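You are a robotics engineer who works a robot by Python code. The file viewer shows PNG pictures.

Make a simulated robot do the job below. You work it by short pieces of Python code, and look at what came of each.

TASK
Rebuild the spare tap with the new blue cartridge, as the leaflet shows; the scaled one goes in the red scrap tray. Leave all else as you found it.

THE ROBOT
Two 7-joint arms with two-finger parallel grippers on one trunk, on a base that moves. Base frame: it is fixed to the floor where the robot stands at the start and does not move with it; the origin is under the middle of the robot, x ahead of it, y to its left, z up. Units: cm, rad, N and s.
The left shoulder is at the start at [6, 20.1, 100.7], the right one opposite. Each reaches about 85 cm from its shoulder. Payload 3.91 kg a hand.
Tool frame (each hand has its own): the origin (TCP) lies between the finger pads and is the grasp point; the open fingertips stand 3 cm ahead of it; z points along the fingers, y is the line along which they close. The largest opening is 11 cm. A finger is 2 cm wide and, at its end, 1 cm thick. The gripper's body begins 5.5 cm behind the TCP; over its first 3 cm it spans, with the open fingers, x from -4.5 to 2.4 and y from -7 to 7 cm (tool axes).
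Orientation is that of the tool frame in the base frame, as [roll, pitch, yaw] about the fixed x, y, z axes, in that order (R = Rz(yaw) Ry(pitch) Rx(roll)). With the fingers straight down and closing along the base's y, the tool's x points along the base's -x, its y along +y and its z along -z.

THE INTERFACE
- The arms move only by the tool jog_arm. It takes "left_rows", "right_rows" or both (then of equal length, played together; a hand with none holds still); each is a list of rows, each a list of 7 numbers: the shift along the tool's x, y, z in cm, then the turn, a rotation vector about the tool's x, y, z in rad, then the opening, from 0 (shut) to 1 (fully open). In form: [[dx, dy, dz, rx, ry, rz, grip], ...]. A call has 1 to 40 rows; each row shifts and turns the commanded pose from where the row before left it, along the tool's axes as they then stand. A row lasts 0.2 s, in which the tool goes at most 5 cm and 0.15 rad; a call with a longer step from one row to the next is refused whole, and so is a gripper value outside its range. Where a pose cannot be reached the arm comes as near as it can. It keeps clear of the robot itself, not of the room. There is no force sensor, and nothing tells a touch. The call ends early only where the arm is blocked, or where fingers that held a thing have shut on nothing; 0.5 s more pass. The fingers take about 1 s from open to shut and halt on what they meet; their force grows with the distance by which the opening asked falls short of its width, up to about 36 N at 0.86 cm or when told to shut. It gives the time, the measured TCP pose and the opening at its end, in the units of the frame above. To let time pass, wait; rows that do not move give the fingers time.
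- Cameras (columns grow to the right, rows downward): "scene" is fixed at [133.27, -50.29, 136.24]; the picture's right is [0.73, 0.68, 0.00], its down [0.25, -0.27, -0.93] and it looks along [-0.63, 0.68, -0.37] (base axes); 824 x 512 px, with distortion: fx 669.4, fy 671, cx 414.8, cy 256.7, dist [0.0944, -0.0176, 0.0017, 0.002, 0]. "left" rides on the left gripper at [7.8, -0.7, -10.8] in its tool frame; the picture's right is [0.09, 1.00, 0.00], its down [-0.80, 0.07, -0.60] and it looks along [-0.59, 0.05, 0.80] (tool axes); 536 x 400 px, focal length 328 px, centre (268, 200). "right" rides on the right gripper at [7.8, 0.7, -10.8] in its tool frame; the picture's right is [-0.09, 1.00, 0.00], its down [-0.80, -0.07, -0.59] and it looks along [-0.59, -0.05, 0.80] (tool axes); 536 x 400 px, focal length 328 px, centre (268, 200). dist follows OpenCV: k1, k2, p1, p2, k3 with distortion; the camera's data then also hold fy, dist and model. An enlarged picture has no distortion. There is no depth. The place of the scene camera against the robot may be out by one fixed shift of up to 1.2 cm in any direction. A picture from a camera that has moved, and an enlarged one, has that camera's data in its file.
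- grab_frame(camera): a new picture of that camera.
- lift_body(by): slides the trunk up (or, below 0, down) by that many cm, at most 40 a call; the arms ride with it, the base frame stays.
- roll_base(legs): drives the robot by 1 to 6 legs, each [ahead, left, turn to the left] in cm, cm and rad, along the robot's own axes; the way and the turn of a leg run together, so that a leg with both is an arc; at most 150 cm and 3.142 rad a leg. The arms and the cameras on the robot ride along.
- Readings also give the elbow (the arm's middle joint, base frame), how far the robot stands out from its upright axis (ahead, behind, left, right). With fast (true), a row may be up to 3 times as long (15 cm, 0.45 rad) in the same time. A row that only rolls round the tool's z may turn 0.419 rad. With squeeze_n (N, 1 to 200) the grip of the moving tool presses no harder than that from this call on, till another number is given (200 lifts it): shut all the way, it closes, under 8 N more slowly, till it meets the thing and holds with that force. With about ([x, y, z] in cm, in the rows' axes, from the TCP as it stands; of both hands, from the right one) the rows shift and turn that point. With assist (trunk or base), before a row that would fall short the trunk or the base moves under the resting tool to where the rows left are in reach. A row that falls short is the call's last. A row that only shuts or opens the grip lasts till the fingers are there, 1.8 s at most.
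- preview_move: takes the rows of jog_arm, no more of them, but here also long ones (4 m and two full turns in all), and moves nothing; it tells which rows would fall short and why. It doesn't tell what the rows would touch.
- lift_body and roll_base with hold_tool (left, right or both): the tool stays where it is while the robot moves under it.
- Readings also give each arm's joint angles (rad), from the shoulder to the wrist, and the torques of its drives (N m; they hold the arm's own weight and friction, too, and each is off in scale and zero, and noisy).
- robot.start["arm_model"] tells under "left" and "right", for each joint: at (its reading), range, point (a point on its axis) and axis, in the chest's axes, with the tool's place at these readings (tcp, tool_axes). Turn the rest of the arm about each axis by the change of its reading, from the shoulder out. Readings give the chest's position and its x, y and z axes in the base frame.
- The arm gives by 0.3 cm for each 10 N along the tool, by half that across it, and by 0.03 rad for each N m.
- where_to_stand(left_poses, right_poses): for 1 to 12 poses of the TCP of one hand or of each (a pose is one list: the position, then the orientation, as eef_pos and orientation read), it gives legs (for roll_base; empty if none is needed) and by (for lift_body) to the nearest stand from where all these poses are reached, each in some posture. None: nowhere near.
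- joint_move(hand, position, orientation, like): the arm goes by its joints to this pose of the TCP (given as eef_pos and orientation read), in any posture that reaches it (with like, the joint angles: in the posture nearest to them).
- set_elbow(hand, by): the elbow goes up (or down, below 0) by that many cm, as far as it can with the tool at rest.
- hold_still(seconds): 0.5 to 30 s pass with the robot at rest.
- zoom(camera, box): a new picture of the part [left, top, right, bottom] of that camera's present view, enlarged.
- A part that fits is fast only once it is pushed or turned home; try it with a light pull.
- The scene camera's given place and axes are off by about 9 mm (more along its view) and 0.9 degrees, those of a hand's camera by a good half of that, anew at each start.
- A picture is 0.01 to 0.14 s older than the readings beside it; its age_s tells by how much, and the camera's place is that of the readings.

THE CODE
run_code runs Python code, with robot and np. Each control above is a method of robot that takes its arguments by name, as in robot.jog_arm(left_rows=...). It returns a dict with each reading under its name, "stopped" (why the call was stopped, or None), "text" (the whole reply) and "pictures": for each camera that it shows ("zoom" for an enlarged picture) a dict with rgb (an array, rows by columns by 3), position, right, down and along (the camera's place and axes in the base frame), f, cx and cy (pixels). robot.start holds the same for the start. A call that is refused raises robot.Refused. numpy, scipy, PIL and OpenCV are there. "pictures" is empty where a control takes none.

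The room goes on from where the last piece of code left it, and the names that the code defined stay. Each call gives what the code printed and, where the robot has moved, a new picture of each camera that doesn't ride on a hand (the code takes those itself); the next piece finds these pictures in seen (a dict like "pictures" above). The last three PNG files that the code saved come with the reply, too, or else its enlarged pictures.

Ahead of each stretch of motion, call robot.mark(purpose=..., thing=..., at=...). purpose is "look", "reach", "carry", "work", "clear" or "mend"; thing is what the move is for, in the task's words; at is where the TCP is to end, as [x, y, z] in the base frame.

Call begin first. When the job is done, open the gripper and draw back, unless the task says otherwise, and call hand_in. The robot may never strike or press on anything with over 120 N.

Request:
begin()

```text
The code runs in /workdir/runs/start0.
time_s: 0.0
left_eef_pos: [44.49, 20.33, 120.87]
left_orientation: [3.14, -0.002, 3.141]
left_grip_width: 11.02
left_joint angles: [-0.326, 0.302, 0.031, 1.075, -0.354, 1.873, 0.269]
left_joint torques: [-3.48, -7.3, 1.68, -6.85, -0.05, 0.04, 0.0]
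left_elbow: [15.73, 27.99, 132.19]
right_eef_pos: [43.08, -11.55, 124.35]
right_orientation: [-3.141, 0.0, 3.14]
right_grip_width: 10.99
right_joint angles: [-0.552, 0.403, 0.021, 0.925, -0.33, 1.988, 0.463]
right_joint torques: [-3.85, -8.25, 1.74, -5.84, -0.05, 0.05, -0.02]
right_elbow: [17.31, -24.28, 132.45]
trunk travel left (down, up): [-45.1, 13.9]
robot x, y, heading: [0.05, -0.01, 0.003]
stands out: [49.0, 28.7, 35.4, 32.0]
chest position: [0.17, -0.09, 100.72]
chest axes: [[1.0, 0.0, -0.0017], [0.0, 1.0, -0.0002], [0.0017, 0.0002, 1.0]]
at 0 s; pictures: scene
```

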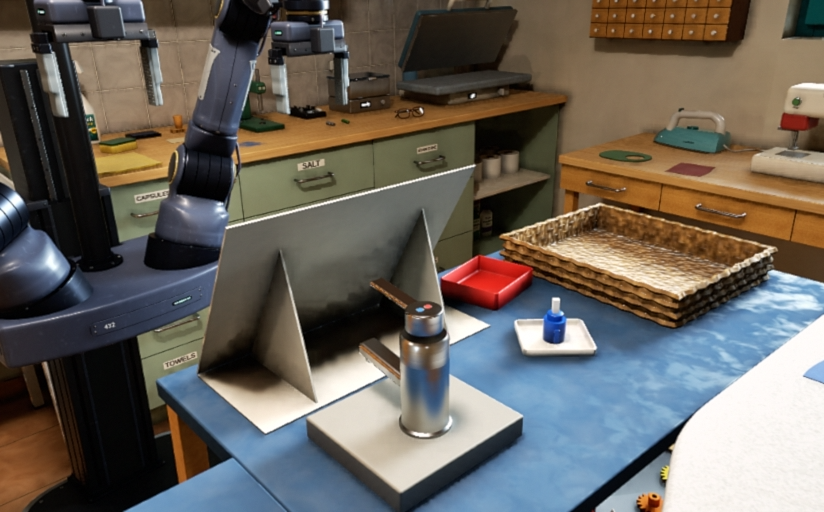

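```python
from PIL import Image
import cv2
print(robot.start.keys())
print(robot.start['arm_model'])
def save(p,name,scale=1):
    im=Image.fromarray(np.asarray(p['rgb']).astype(np.uint8))
    if scale!=1: im=im.resize((int(im.width*scale),int(im.height*scale)),Image.LANCZOS)
    im.save(name)
L0=robot.grab_frame(camera='left')['pictures']['left']
R0=robot.grab_frame(camera='right')['pictures']['right']
save(L0,'l.png',2);save(R0,'r.png',2)
z=robot.zoom(camera='scene',box=[320,250,540,480])
print({k:v for k,v in z['pictures']['zoom'].items() if k!='rgb'})
save(z['pictures']['zoom'],'z.png')
print({k:v for k,v in L0.items() if k!='rgb'})
print({k:v for k,v in robot.start['pictures']['scene'].items() if k!='rgb'})
```

```text
dict_keys(['stopped', 'text', 'time_s', 'left_eef_pos', 'left_orientation', 'left_grip_width', 'left_joint angles', 'left_joint torques', 'left_elbow', 'right_eef_pos', 'right_orientation', 'right_grip_width', 'right_joint angles', 'right_joint torques', 'right_elbow', 'trunk travel left (down, up)', 'robot x, y, heading', 'stands out', 'chest position', 'chest axes', 'pictures', 'arm_model'])
{'left': {'at': [-0.32603, 0.30107, 0.03194, 1.07477, -0.35343, 1.87361, 0.26896], 'range': [[-2.25147, 2.25147], [-1.46608, 2.05949], [-2.56563, 2.56563], [0.03491, 2.6529], [-2.86234, 2.86234], [-2.00713, 2.00713], [-3.00197, 3.00197]], 'point': [[5.85, 14.6, -15.08], [5.83, 20.12, 0.04], [8.66, 22.53, 9.47], [15.27, 28.16, 31.48], [24.45, 25.63, 34.48], [43.96, 20.25, 40.85], [43.98, 20.25, 33.85]], 'axis': [[-0.0016, 0.3427, 0.9395], [0.3209, 0.8899, -0.3241], [-0.2794, -0.238, -0.9302], [0.3496, 0.8771, -0.3294], [-0.9195, 0.2537, -0.3004], [0.2658, 0.964, 0.0008], [-0.0025, -0.0002, 1.0]], 'slides': [False, False, False, False, False, False, False], 'tcp':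 [44.01, 20.25, 20.35], 'tool_axes': [[-1.0, 0.0, -0.0025], [0.0, 1.0, 0.0002], [0.0025, 0.0002, -1.0]]}, 'right': {'at': [-0.55135, 0.40282, 0.02025, 0.92502, -0.32987, 1.98723, 0.46234], 'range': [[-2.25147, 2.25147], [-1.46608, 2.05949], [-2.56563, 2.56563], [0.03491, 2.6529], [-2.86234, 2.86234], [-2.00713, 2.00713], [-3.00197, 3.00197]], 'point': [[5.85, -14.64, -15.09], [5.83, -20.16, 0.03], [9.2, -21.41, 9.51], [17.06, -24.31, 31.64], [25.22, -20.24, 35.69], [42.57, -11.58, 44.32], [42.58, -11.58, 37.32]], 'axis': [[0.0016, 0.3431, -0.9393], [-0.5244, 0.8001, 0.2914], [0.3323, -0.1227, 0.9352], [-0.5401, 0.7881, 0.2954], [0.8175, 0.4079, 0.4065], [-0.4462, 0.8949, -0.0006], [0.0022, 0.0004, -1.0]], 'slides': [False, False, False, False, False, False, False], 'tcp': [42.61, -11.58, 23.82], 'tool_axes': [[-1.0, -0.0003, -0.0022], [-0.0003, 1.0, 0.0004], [0.0022, 0.0004, -1.0]]}}
{'position': array([133.27, -50.29, 136.24]), 'right': array([0.7349, 0.6782, 0.    ]), 'down': array([ 0.2493, -0.2701, -0.93  ]), 'along': array([-0.6307,  0.6834, -0.3675]), 'f': 1507.3, 'cx': 378.2, 'cy': 15.1, 'age_s': 0.112}
{'position': array([ 36.74,  19.57, 131.76]), 'right': array([-0.0881,  0.9961, -0.0017]), 'down': array([0.8013, 0.0718, 0.5939]), 'along': array([ 0.5917,  0.051 , -0.8046]), 'f': 327.8, 'cx': 268.0, 'cy': 200.0, 'age_s': 0.095}
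{'position': array([133.27, -50.29, 136.24]), 'right': array([0.7349, 0.6782, 0.    ]), 'down': array([ 0.2493, -0.2701, -0.93  ]), 'along': array([-0.6307,  0.6834, -0.3675]), 'f': 669.4, 'cx': 414.8, 'cy': 256.7, 'fy': 671.0, 'dist': array([ 0.0944, -0.0176,  0.0017,  0.002 ,  0.    ]), 'model': 'radial', 'age_s': 0.112}
at 0 s; pictures: l.png, r.png, z.png
```

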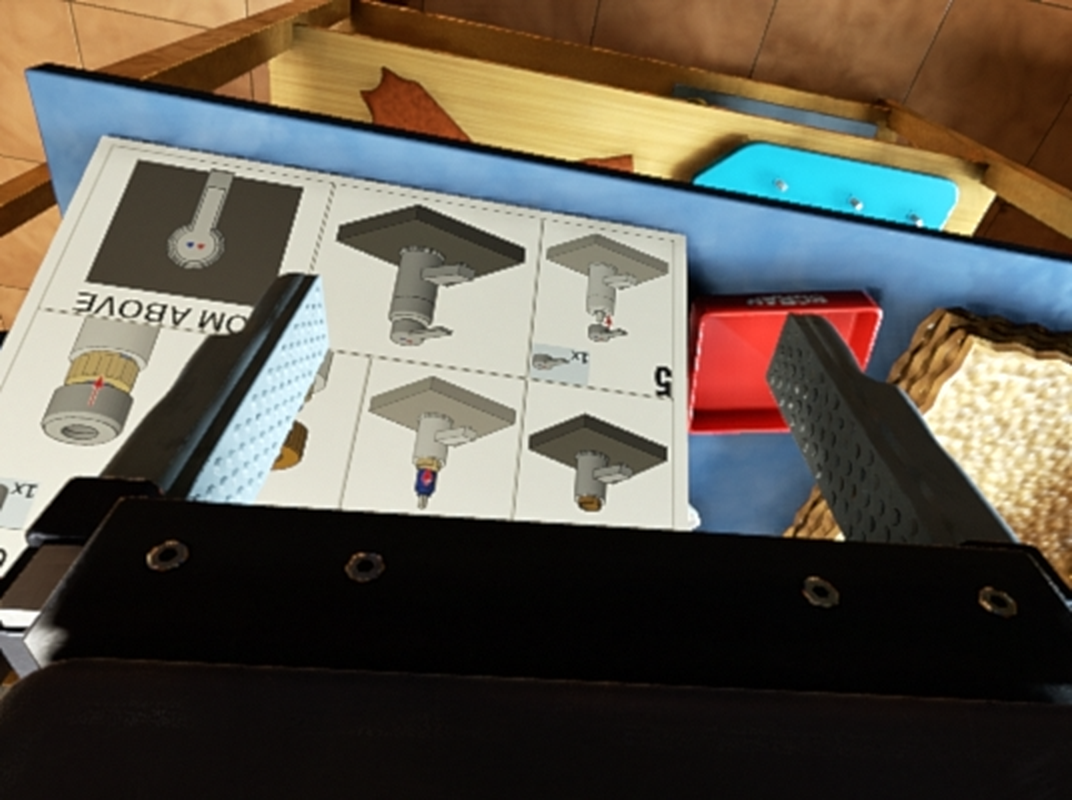

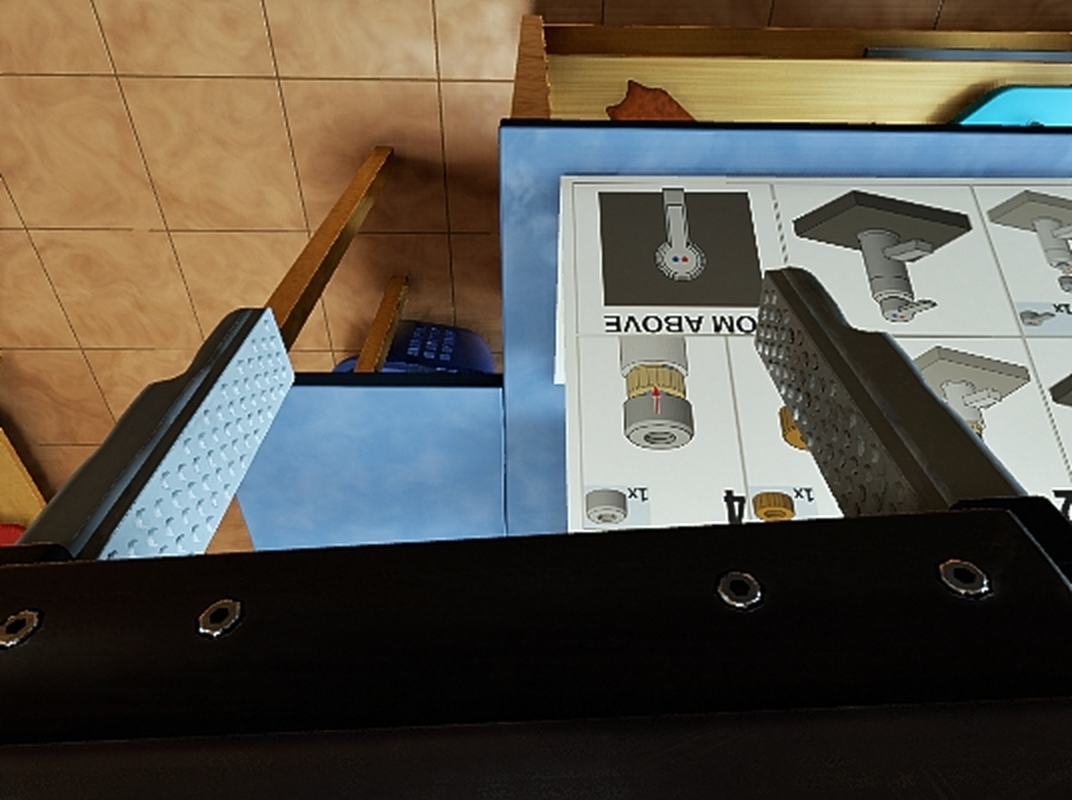

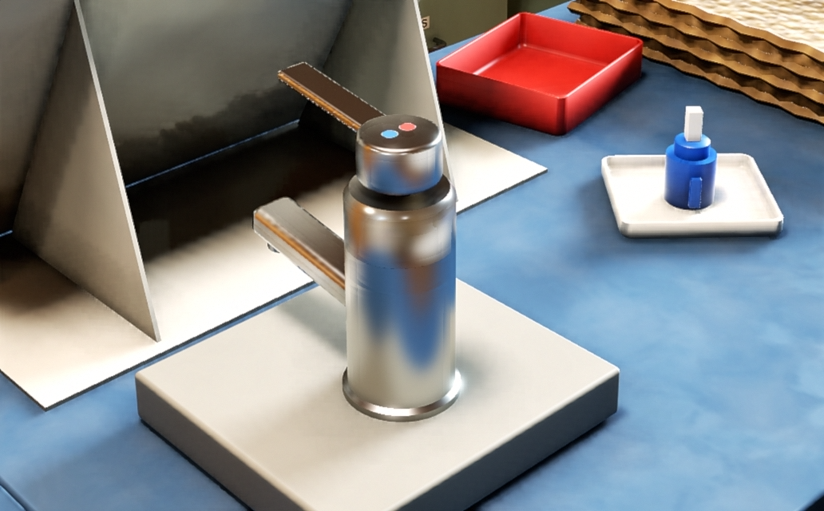

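```python
def zoom(cam,box,name=None,rot=False,scale=1):
    p=robot.zoom(camera=cam,box=list(map(float,box)))['pictures']['zoom']
    if name:
        a=np.asarray(p['rgb']).astype(np.uint8)
        if rot: a=a[::-1,::-1]
        im=Image.fromarray(a)
        if scale!=1: im=im.resize((int(im.width*scale),int(im.height*scale)),Image.LANCZOS)
        im.save(name)
    return p
zoom('left',[170,170,350,275],'a.png',True,2)
zoom('left',[160,90,350,200],'b.png',True,2)
zoom('right',[275,160,425,272],'c.png',True,2);
```

```text
at 0 s; pictures: a.png, b.png, c.png
```

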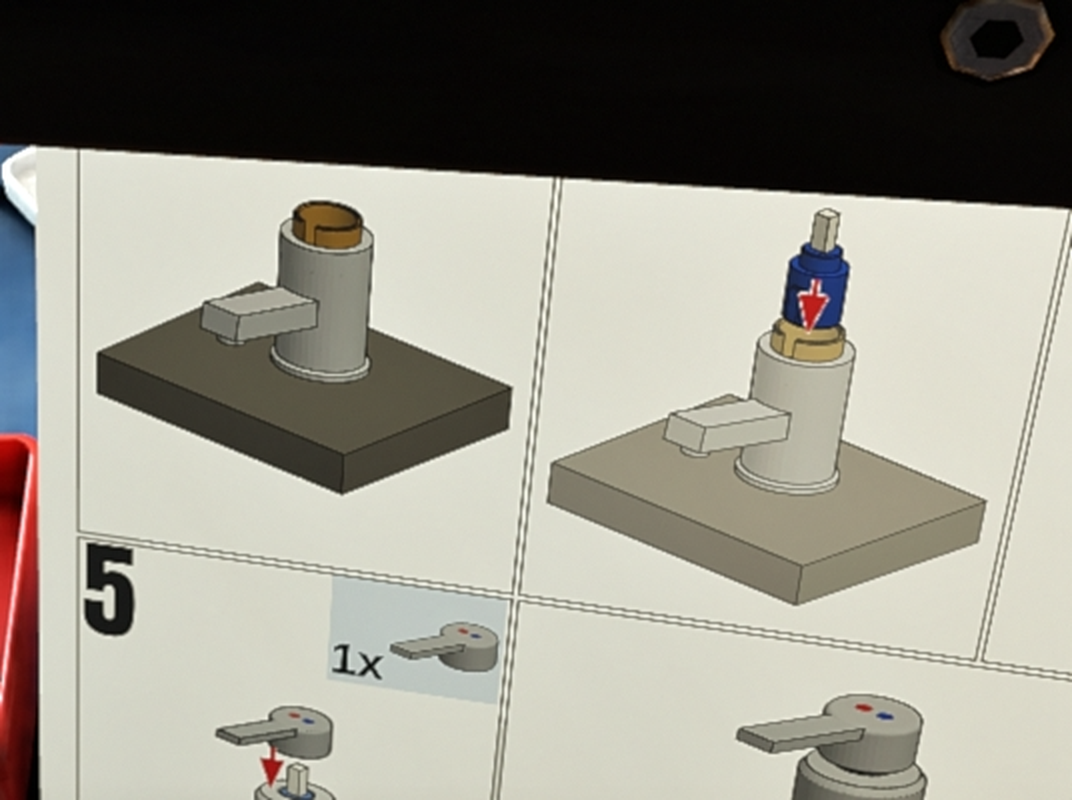

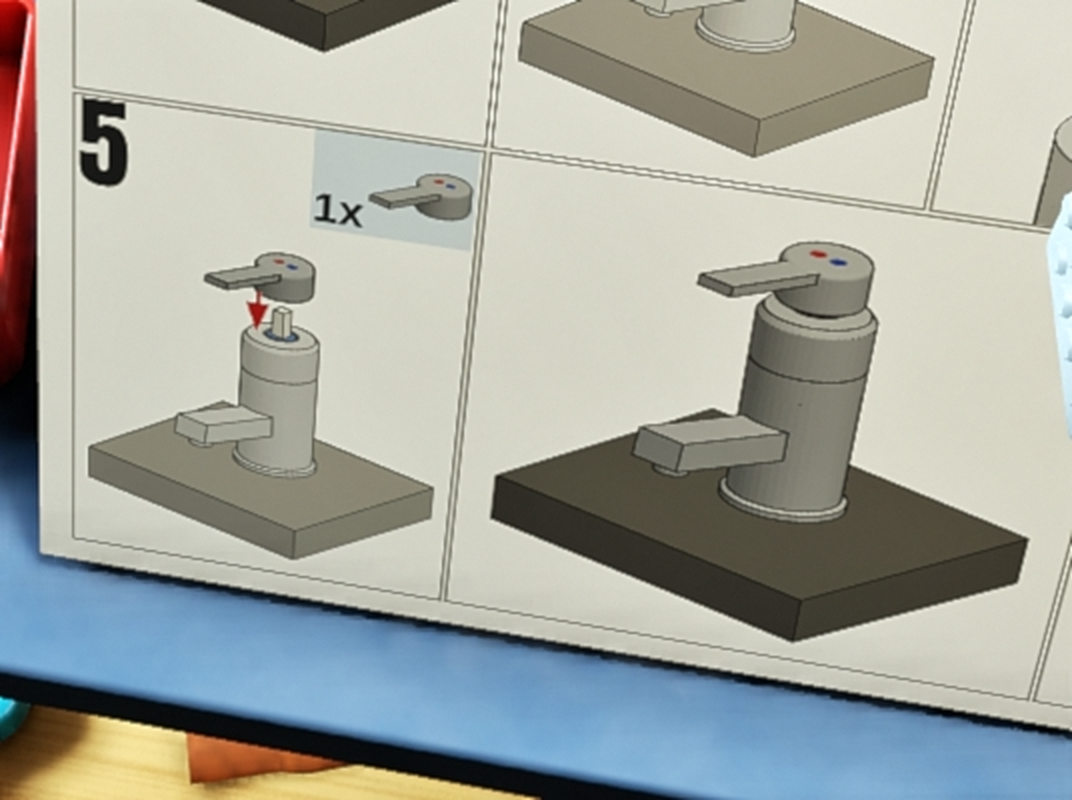

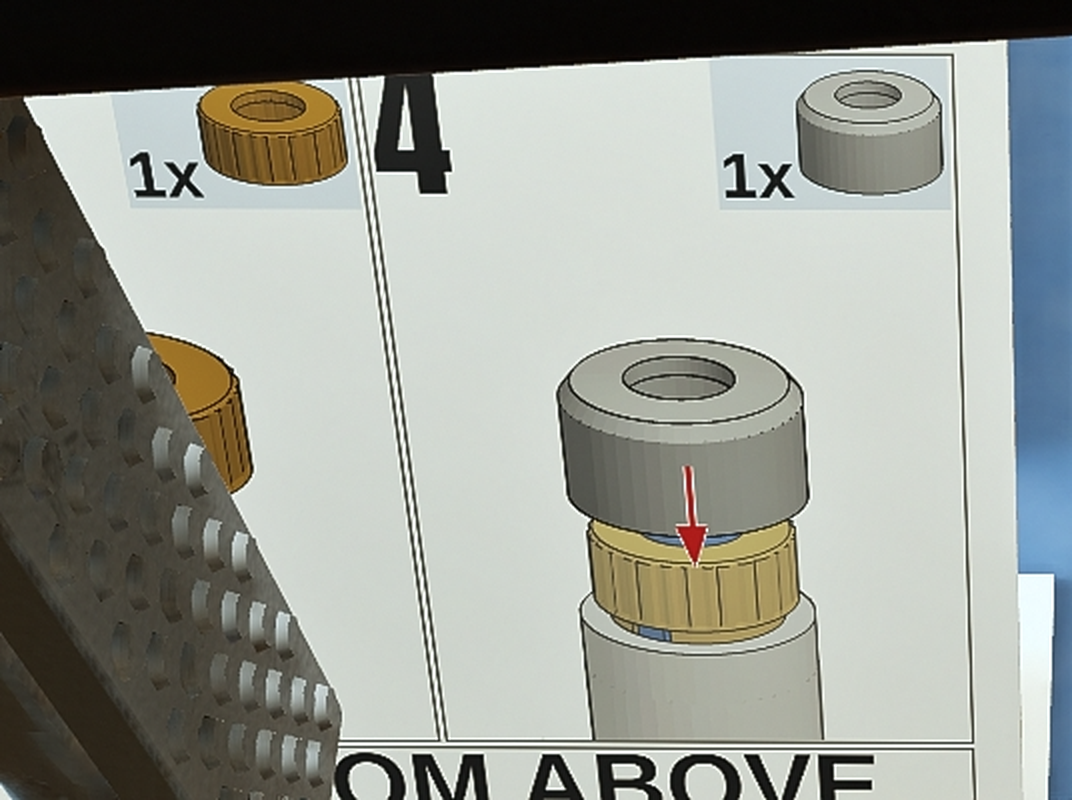

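```python
zoom('left',[90,165,210,255],'a.png',True,2)
zoom('right',[400,150,536,260],'b.png',True,2)
zoom('right',[280,80,420,180],'c.png',True,2);
```

```text
at 0 s; pictures: a.png, b.png, c.png
```

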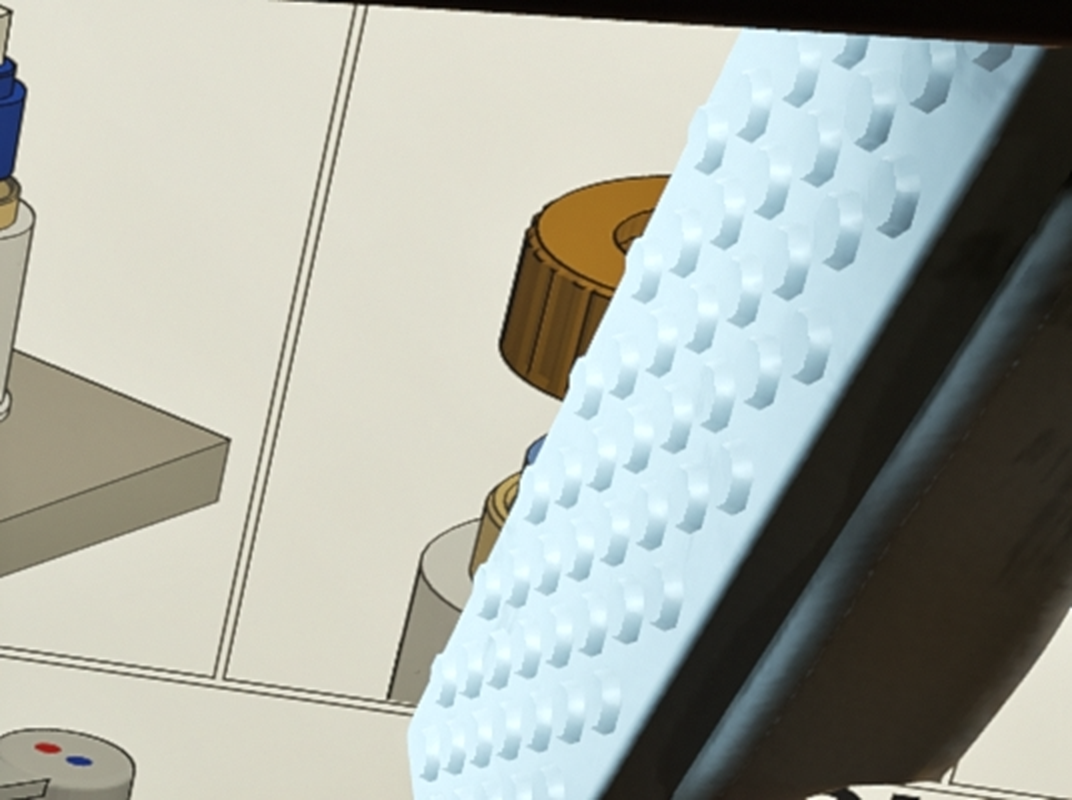

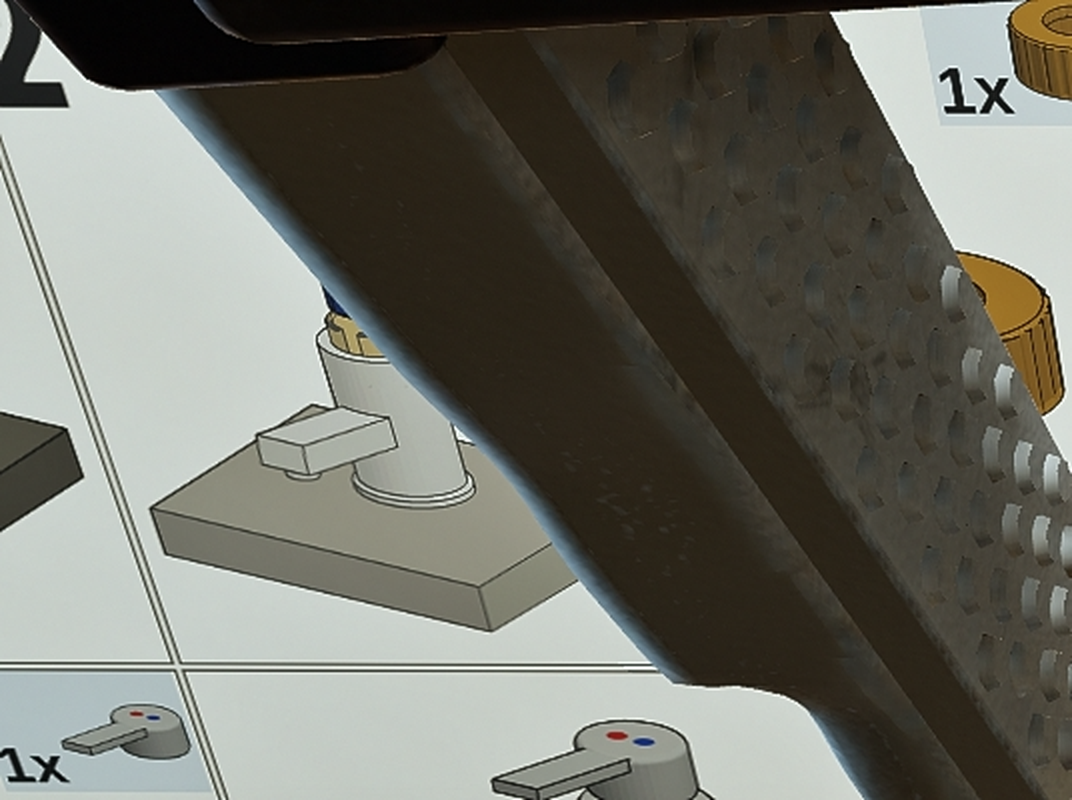

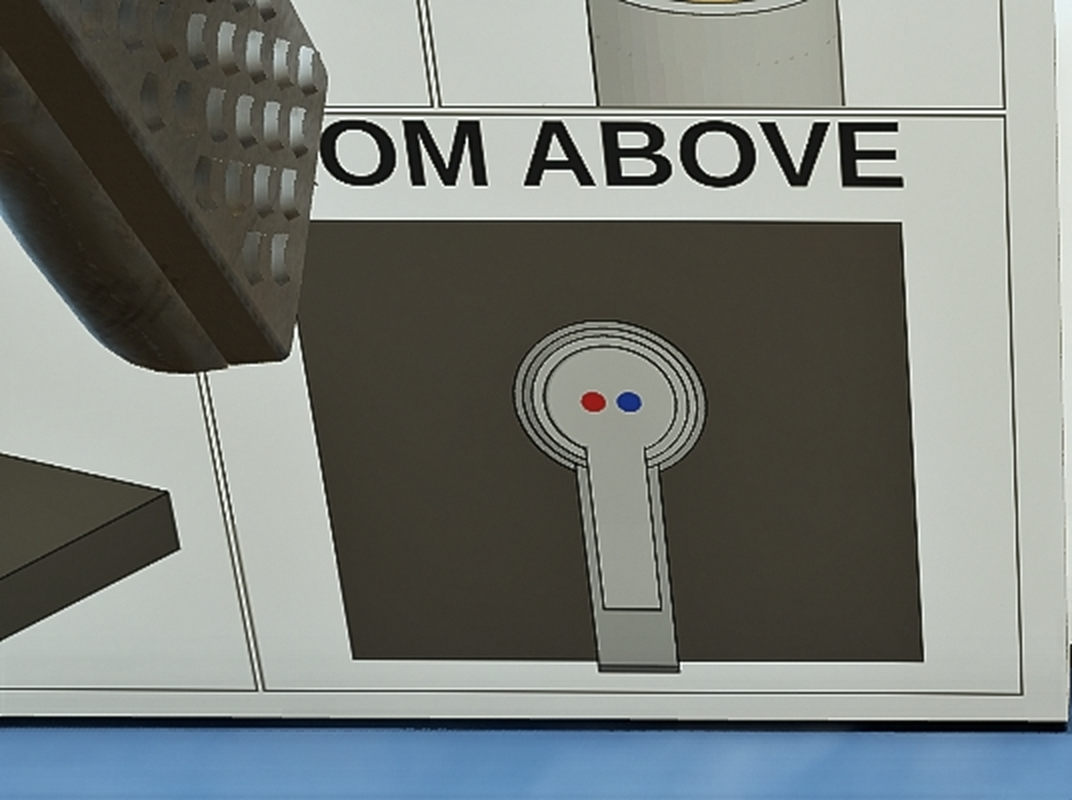

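```python
Z1=zoom('scene',[500,285,620,360],'a.png',False,1.5)
Z2=zoom('scene',[350,270,480,370],'b.png',False,1.5)
S0=robot.grab_frame(camera='scene')['pictures']['scene']
save(S0,'c.png',2)
for z in (Z1,Z2): print({k:v for k,v in z.items() if k!='rgb'},z['rgb'].shape)
```

```text
{'position': array([133.27, -50.29, 136.24]), 'right': array([0.7349, 0.6782, 0.    ]), 'down': array([ 0.2493, -0.2701, -0.93  ]), 'along': array([-0.6307,  0.6834, -0.3675]), 'f': 4581.1, 'cx': -572.7, 'cy': -190.9, 'age_s': 0.112} (511, 824, 3)
{'position': array([133.27, -50.29, 136.24]), 'right': array([0.7349, 0.6782, 0.    ]), 'down': array([ 0.2493, -0.2701, -0.93  ]), 'along': array([-0.6307,  0.6834, -0.3675]), 'f': 3442.2, 'cx': 411.1, 'cy': -68.1, 'age_s': 0.112} (511, 824, 3)
at 0 s; pictures: a.png, b.png, c.png
```

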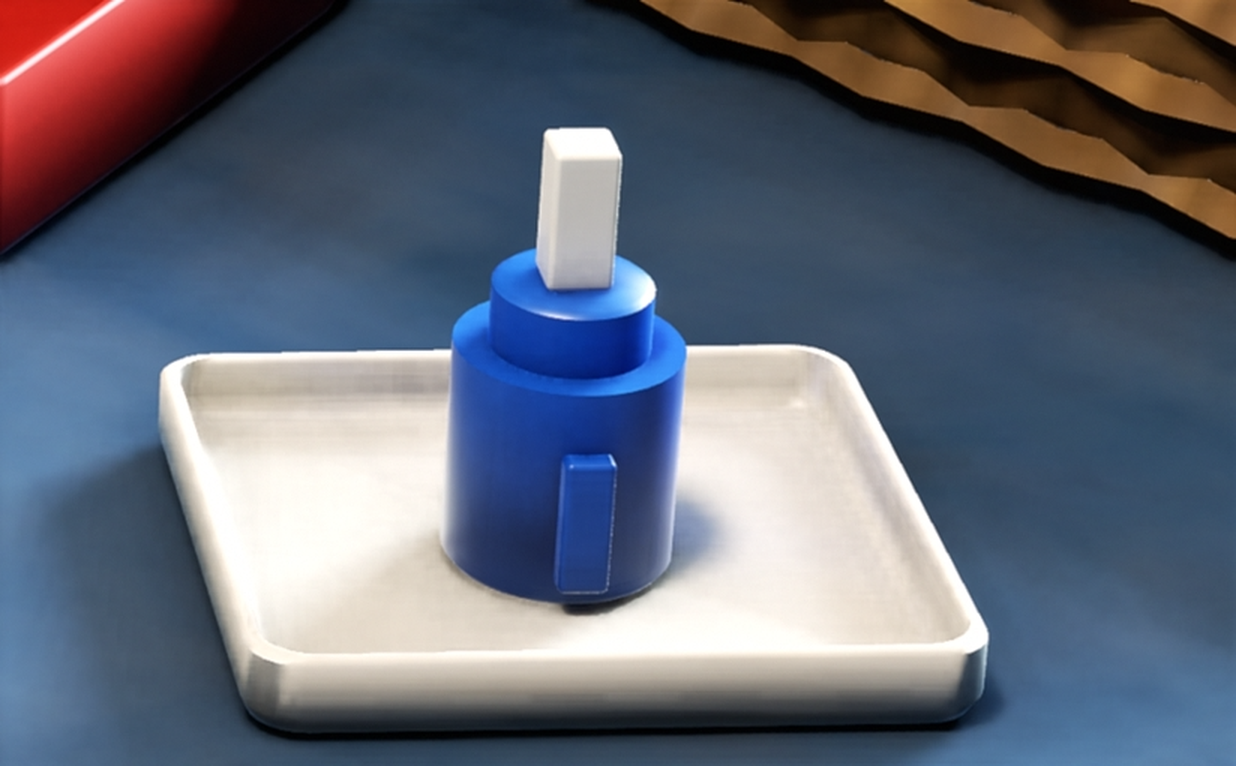

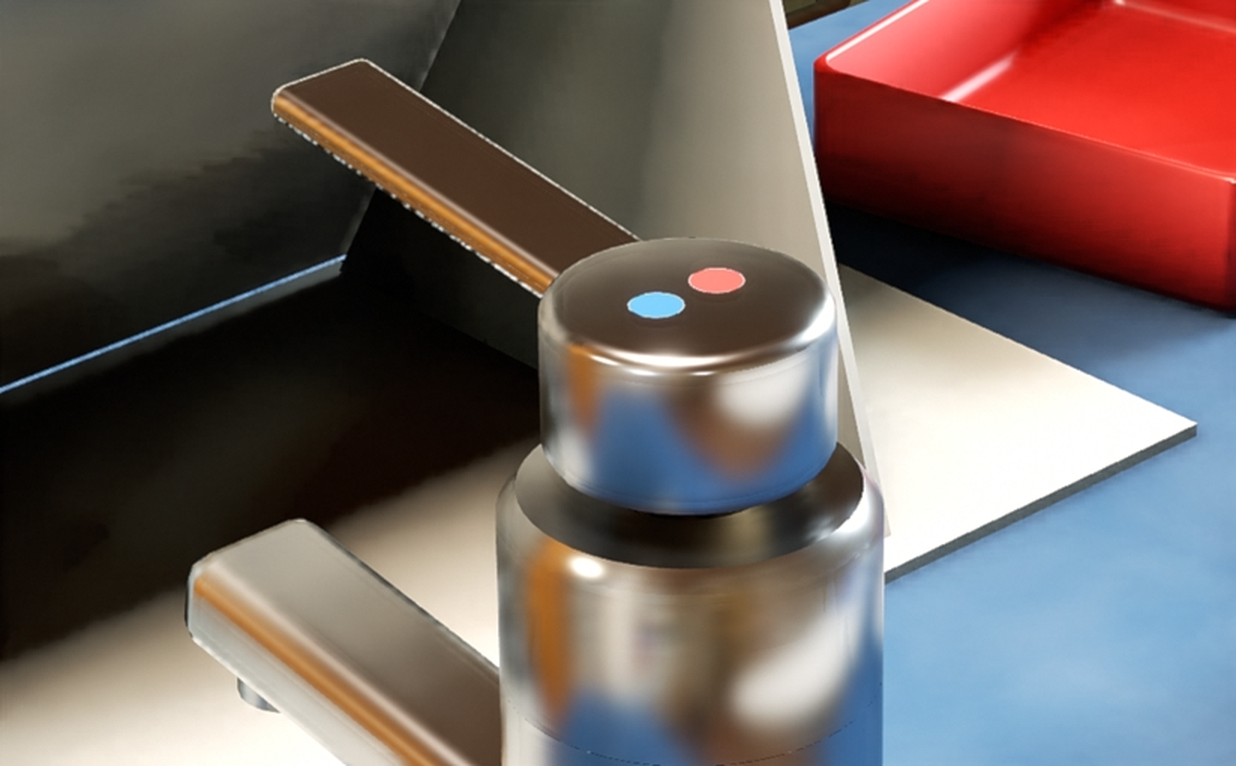

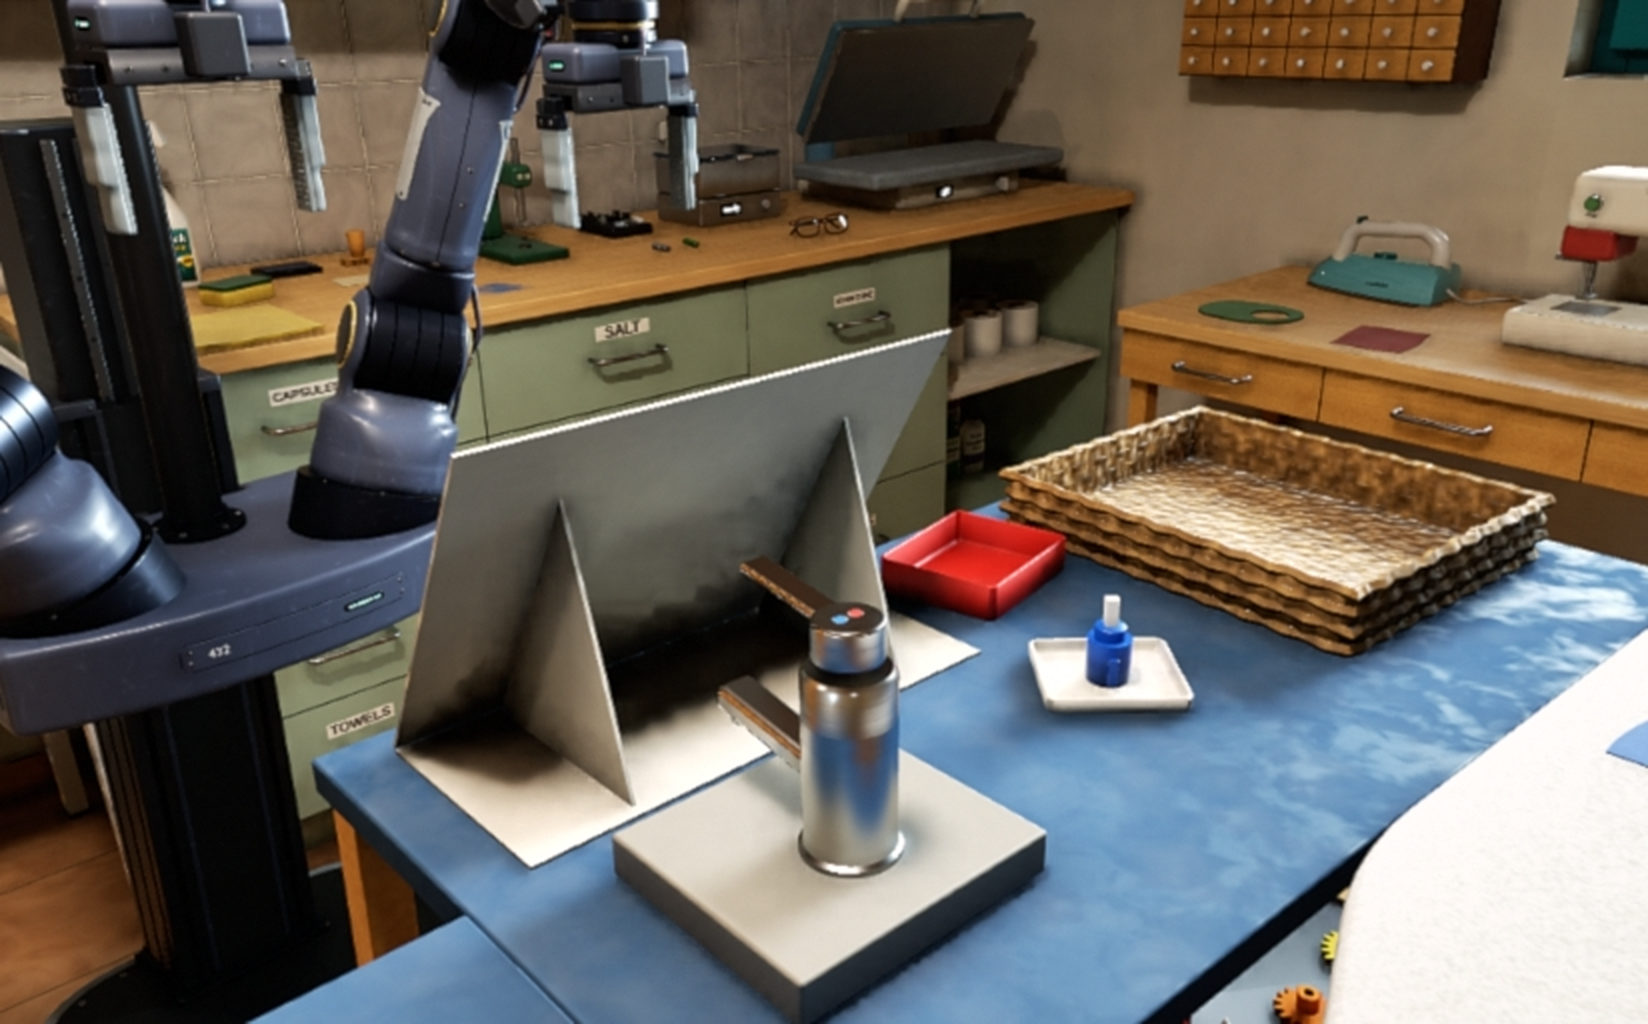

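```python
from scipy.spatial.transform import Rotation as Rot
np.set_printoptions(precision=2,suppress=True)
def ray(p,u,v):
    f=p['f']; fy=p.get('fy',f)
    if 'dist' in p and p['dist'] is not None:
        K=np.array([[f,0,p['cx']],[0,fy,p['cy']],[0,0,1.]])
        x,y=cv2.undistortPoints(np.array([[[u,v]]],float),K,np.array(p['dist'],float))[0,0]
    else: x,y=(u-p['cx'])/f,(v-p['cy'])/fy
    d=np.array(p['along'])+x*np.array(p['right'])+y*np.array(p['down'])
    return np.array(p['position'],float),d/np.linalg.norm(d)
def onz(p,u,v,z):
    o,d=ray(p,u,v); return o+d*(z-o[2])/d[2]
def tri(*rs):
    A=np.zeros((3,3));b=np.zeros(3)
    for o,d in rs:
        M=np.eye(3)-np.outer(d,d);A+=M;b+=M@o
    X=np.linalg.solve(A,b)
    return X,[float(round(np.linalg.norm(np.cross(X-o,d)),2)) for o,d in rs]
def proj(p,X):
    X=np.atleast_2d(X)-np.array(p['position'])
    c=np.c_[X@p['right'],X@p['down'],X@p['along']]
    if 'dist' in p:
        K=np.array([[p['f'],0,p['cx']],[0,p['fy'],p['cy']],[0,0,1.]])
        return cv2.projectPoints(c,np.zeros(3),np.zeros(3),K,np.array(p['dist'],float))[0][:,0]
    return np.c_[p['cx']+p['f']*c[:,0]/c[:,2],p['cy']+p['f']*c[:,1]/c[:,2]]
print('table corner',tri(ray(S0,156.5,380),ray(R0,250,63),ray(L0,12.5,35.5)))
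print('leaflet BR',tri(ray(S0,198,375),ray(R0,280,88.5),ray(L0,51.5,68.5)))
print('hands only', tri(ray(R0,250,63),ray(L0,12.5,35.5)),tri(ray(R0,280,88.5),ray(L0,51.5,68.5)))
print('tray far-left near',tri(ray(S0,479,255),ray(L0,441,153.5)))
print('tray',tri(ray(S0,441,279),ray(L0,347,155)))
print('tray',tri(ray(S0,498,294),ray(L0,345,216)))
```

```text
table corner (array([ 47.97, -13.89,  83.52]), [0.68, 0.79, 0.13])
leaflet BR (array([51.91, -9.66, 83.95]), [0.74, 0.74, 0.1])
hands only (array([ 48.17, -14.71,  82.13]), [0.2, 0.2]) (array([ 52.15, -10.36,  82.69]), [0.05, 0.05])
tray far-left near (array([58.71, 48.45, 87.49]), [0.66, 0.66])
tray (array([60.52, 34.44, 87.29]), [0.89, 0.89])
tray (array([72.12, 36.53, 87.38]), [0.53, 0.53])
at 0 s; pictures: none, as the robot has not moved
```

```python
for T in (83.0,84):
    print('T',T)
    for n,(u,v) in dict(tablec=(313,760),leafBR=(396,752),footR=(531,868),footL=(981,653),baseL=(615,873),baseR=(1045,866),dishFL=(1048,712),dishFR=(1192,708),cart=(1108,678),farEdge=(1340,875),farEdge2=(1140,1024),t2=(465,916),t2b=(250,1020),t2c=(575,1022),bask=(1350,657)).items():
        print(n,onz(S0,u/2,v/2,T))
def vert(p,u,v,xy):
    o,d=ray(p,u,v); t=np.dot(np.array(xy)-o[:2],d[:2])/np.dot(d[:2],d[:2]); return o+t*d
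bl=onz(S0,615/2,873/2,83.5);br=onz(S0,1045/2,866/2,83.5)
print(vert(S0,613/2,835/2,bl[:2]),vert(S0,1046/2,832/2,br[:2]))
zt=86.2
for u,v in [(613,835),(1046,832),(802,988),(852,848)]: print(onz(S0,u/2,v/2,zt))
c=onz(S0,852/2,848/2,zt)
print('top',vert(S0,848/2,616/2,c[:2]))
print('fingers',proj(S0,[[44.49,20.33+6,117.87],[44.49,20.33-6,117.87],[43.08,-11.55+6,121.35],[43.08,-11.55-6,121.35]])*2)
for y in (-10,): 
    o,d=ray(S0,453/2,456/2); print(o+d*(y-o[1])/d[1])
for y in (32,33): 
    o,d=ray(S0,949/2,330/2); print(o+d*(y-o[1])/d[1])
```

```text
T 83.0
tablec [ 47.26 -12.85  83.  ]
leafBR [50.77 -8.29 83.  ]
footR [69.78 -9.9  83.  ]
footL [73.36 33.7  83.  ]
baseL [74.21 -6.62 83.  ]
baseR [94.04 12.72 83.  ]
dishFL [83.13 29.27 83.  ]
dishFR [90.95 37.54 83.  ]
cart [83.59 37.26 83.  ]
farEdge [107.98  24.9   83.  ]
farEdge2 [105.62   4.62  83.  ]
t2 [ 70.72 -15.36  83.  ]
t2b [ 69.47 -27.9   83.  ]
t2c [ 82.9  -16.31  83.  ]
bask [96.23 54.34 83.  ]
T 84
tablec [ 48.87 -13.55  84.  ]
leafBR [52.32 -9.08 84.  ]
footR [ 70.98 -10.66  84.  ]
footL [74.49 32.12 84.  ]
baseL [75.32 -7.44 84.  ]
baseR [94.77 11.54 84.  ]
dishFL [84.07 27.78 84.  ]
dishFR [91.74 35.89 84.  ]
cart [84.52 35.62 84.  ]
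farEdge [108.45  23.49  84.  ]
farEdge2 [106.14   3.59  84.  ]
t2 [ 71.9  -16.02  84.  ]
t2b [ 70.67 -28.32  84.  ]
t2c [ 83.84 -16.95  84.  ]
bask [96.92 52.38 84.  ]
[74.78 -7.01 86.32] [94.35 12.1  86.04]
[74.64 -6.91 86.2 ]
[94.48 11.89 86.2 ]
[92.87 -8.71 86.2 ]
[86.65  2.26 86.2 ]
top [ 86.42   2.05 102.09]
fingers [[674.58 212.  ]
 [559.89 229.33]
 [304.21 209.89]
 [116.54 230.32]]
[ 65.73 -10.   110.09]
[ 70.08  32.   110.87]
[ 69.31  33.   110.56]
at 0 s; pictures: none, as the robot has not moved
```

```python
D=[np.pi,0,np.pi]
def W(**k):
    try:
        r=robot.where_to_stand(**k); print(r['text'])
    except Exception as e: print('ERR',e)
W(right_poses=[[86.5,2,100]+D,[86.5,2,112]+D])
W(left_poses=[[86.5,2,100]+D,[86.5,2,112]+D])
W(left_poses=[[84,36,88]+D,[66,42,92]+D])
W(right_poses=[[86.5,2,100]+D,[86.5,2,112]+D],left_poses=[[84,36,88]+D,[66,42,92]+D,[86.5,2,100]+D,[86.5,2,112]+D])
W(left_poses=[[84,36,88]+D,[66,42,92]+D,[86.5,2,100]+D,[86.5,2,112]+D])
print('leg foot',onz(R0,523/2,16/2,0),onz(R0,543/2,16/2,0))
print(onz(S0,170,435,20),onz(S0,170,435,30),onz(S0,30,505,20),onz(S0,30,505,30))
zoom('scene',[0,330,260,512],'a.png',False,1.5)
zoom('right',[230,0,400,100],'b.png',True,2)
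zoom('left',[100,0,300,100],'c.png',True,2);
```

```text
legs: [[22.5, 30.0, 0.0], [0.0, 0.0, 0.524]]
by: 10.0
legs: [[37.5, -45.0, 0.0], [0.0, 0.0, -0.262]]
by: 10.0
legs: [[22.5, 30.0, 0.0], [0.0, 0.0, -0.262]]
by: 0.0
legs: None
by: None
legs: [[15.0, 7.5, 0.0], [0.0, 0.0, -1.047]]
by: 10.0
leg foot [ 49.43 -14.22   0.  ] [ 49.74 -10.65   0.  ]
[-24.89  20.    20.  ] [-11.28  13.95  30.  ] [-24.76 -15.26  20.  ] [-11.16 -18.27  30.  ]
at 0 s; pictures: scene, a.png, b.png, c.png
```

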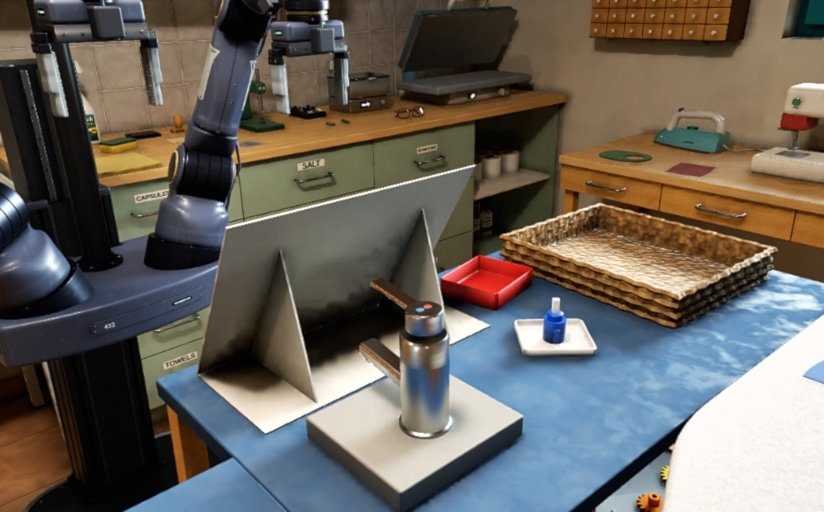

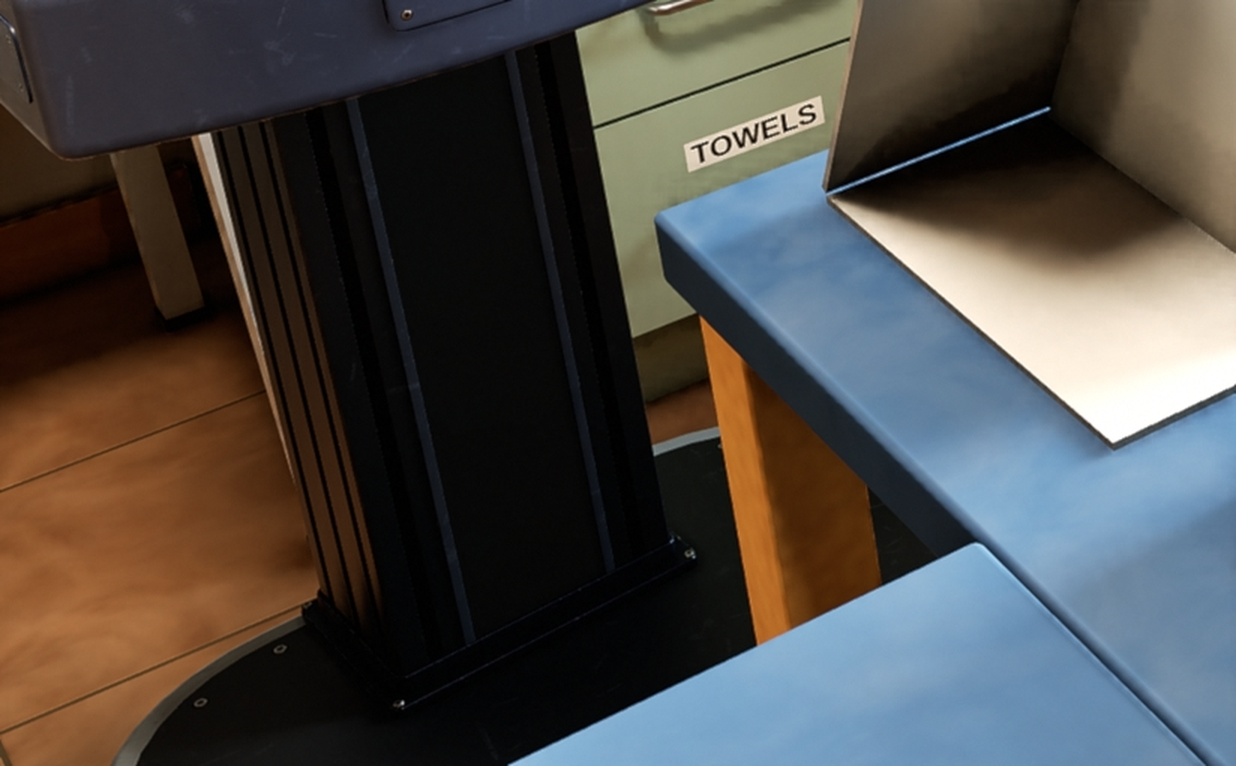

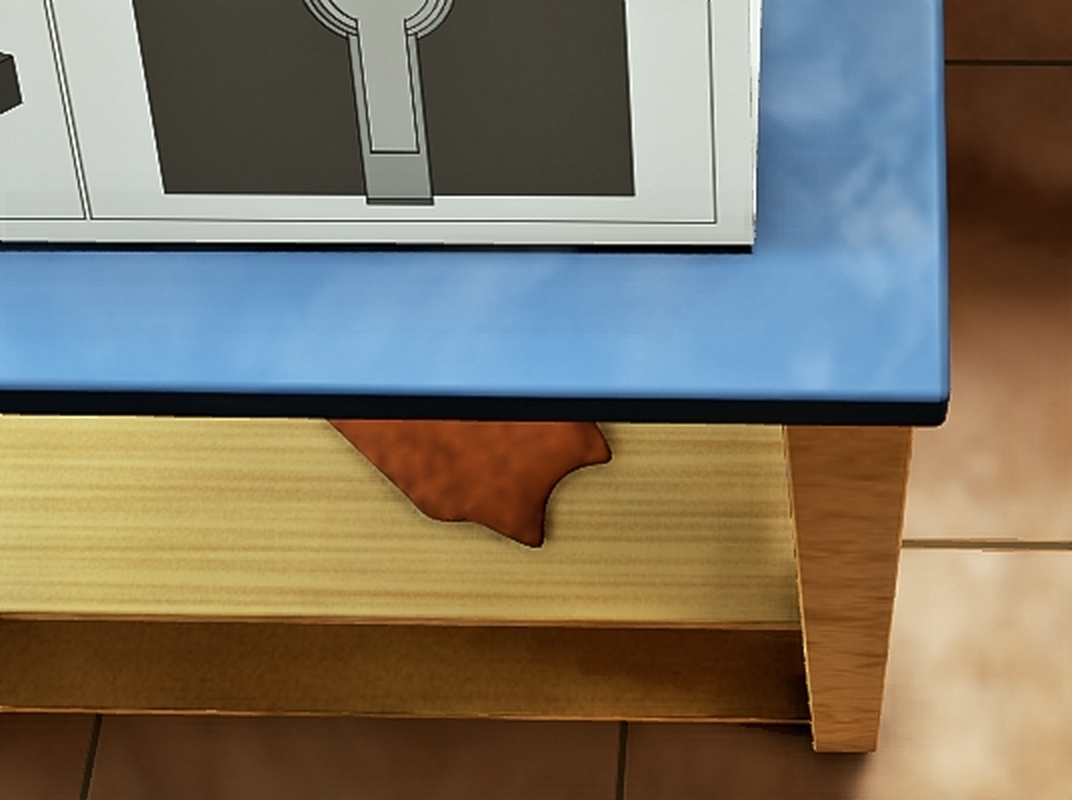

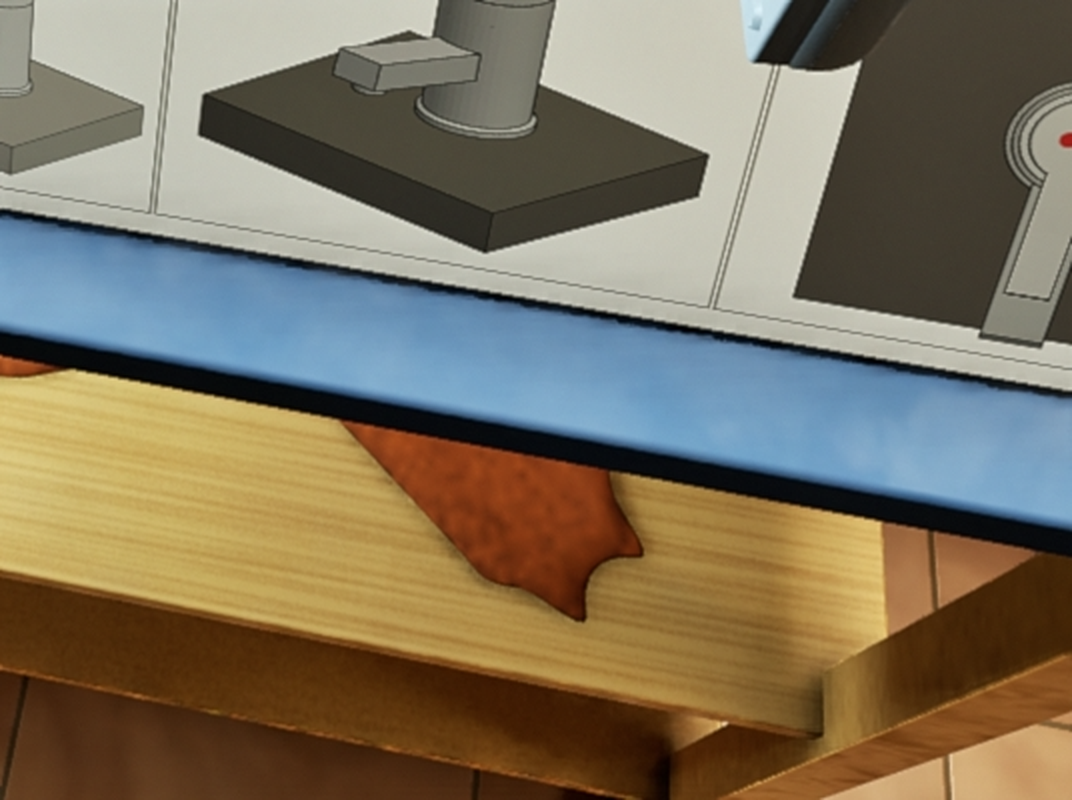

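```python
robot.mark(purpose='reach',thing='lever of the spare tap',at=[44.5,20.3,132.4])
r=robot.lift_body(by=11.5); print(r['text'])
L1=robot.grab_frame(camera='left')['pictures']['left']
R1=robot.grab_frame(camera='right')['pictures']['right']
def saver(p,name,scale=2):
    a=np.asarray(p['rgb']).astype(np.uint8)[::-1,::-1]
    im=Image.fromarray(a); im.resize((int(im.width*scale),int(im.height*scale)),Image.LANCZOS).save(name)
saver(L1,'l.png');saver(R1,'r.png')
```

```text
time_s: 1.9
left_eef_pos: [44.45, 20.49, 132.36]
left_orientation: [3.14, -0.002, 3.141]
left_grip_width: 11.02
left_joint angles: [-0.321, 0.3, 0.038, 1.073, -0.354, 1.874, 0.271]
left_joint torques: [-3.77, -7.07, 1.89, -6.9, -0.07, 0.13, -0.02]
left_elbow: [15.53, 28.21, 143.54]
right_eef_pos: [43.03, -11.54, 135.85]
right_orientation: [-3.141, -0.002, 3.14]
right_grip_width: 10.99
right_joint angles: [-0.553, 0.403, 0.016, 0.925, -0.328, 1.988, 0.461]
right_joint torques: [-3.69, -7.93, 1.31, -5.31, -0.09, 0.09, -0.08]
right_elbow: [17.32, -24.15, 143.75]
trunk travel left (down, up): [-56.6, 2.4]
robot x, y, heading: [0.05, -0.01, 0.003]
stands out: [49.1, 28.7, 35.4, 32.0]
chest position: [0.25, 0.0, 112.14]
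chest axes: [[1.0, 0.0, -0.0018], [0.0, 1.0, -0.0002], [0.0018, 0.0002, 1.0]]
at 2 s; pictures: scene, l.png, r.png
```

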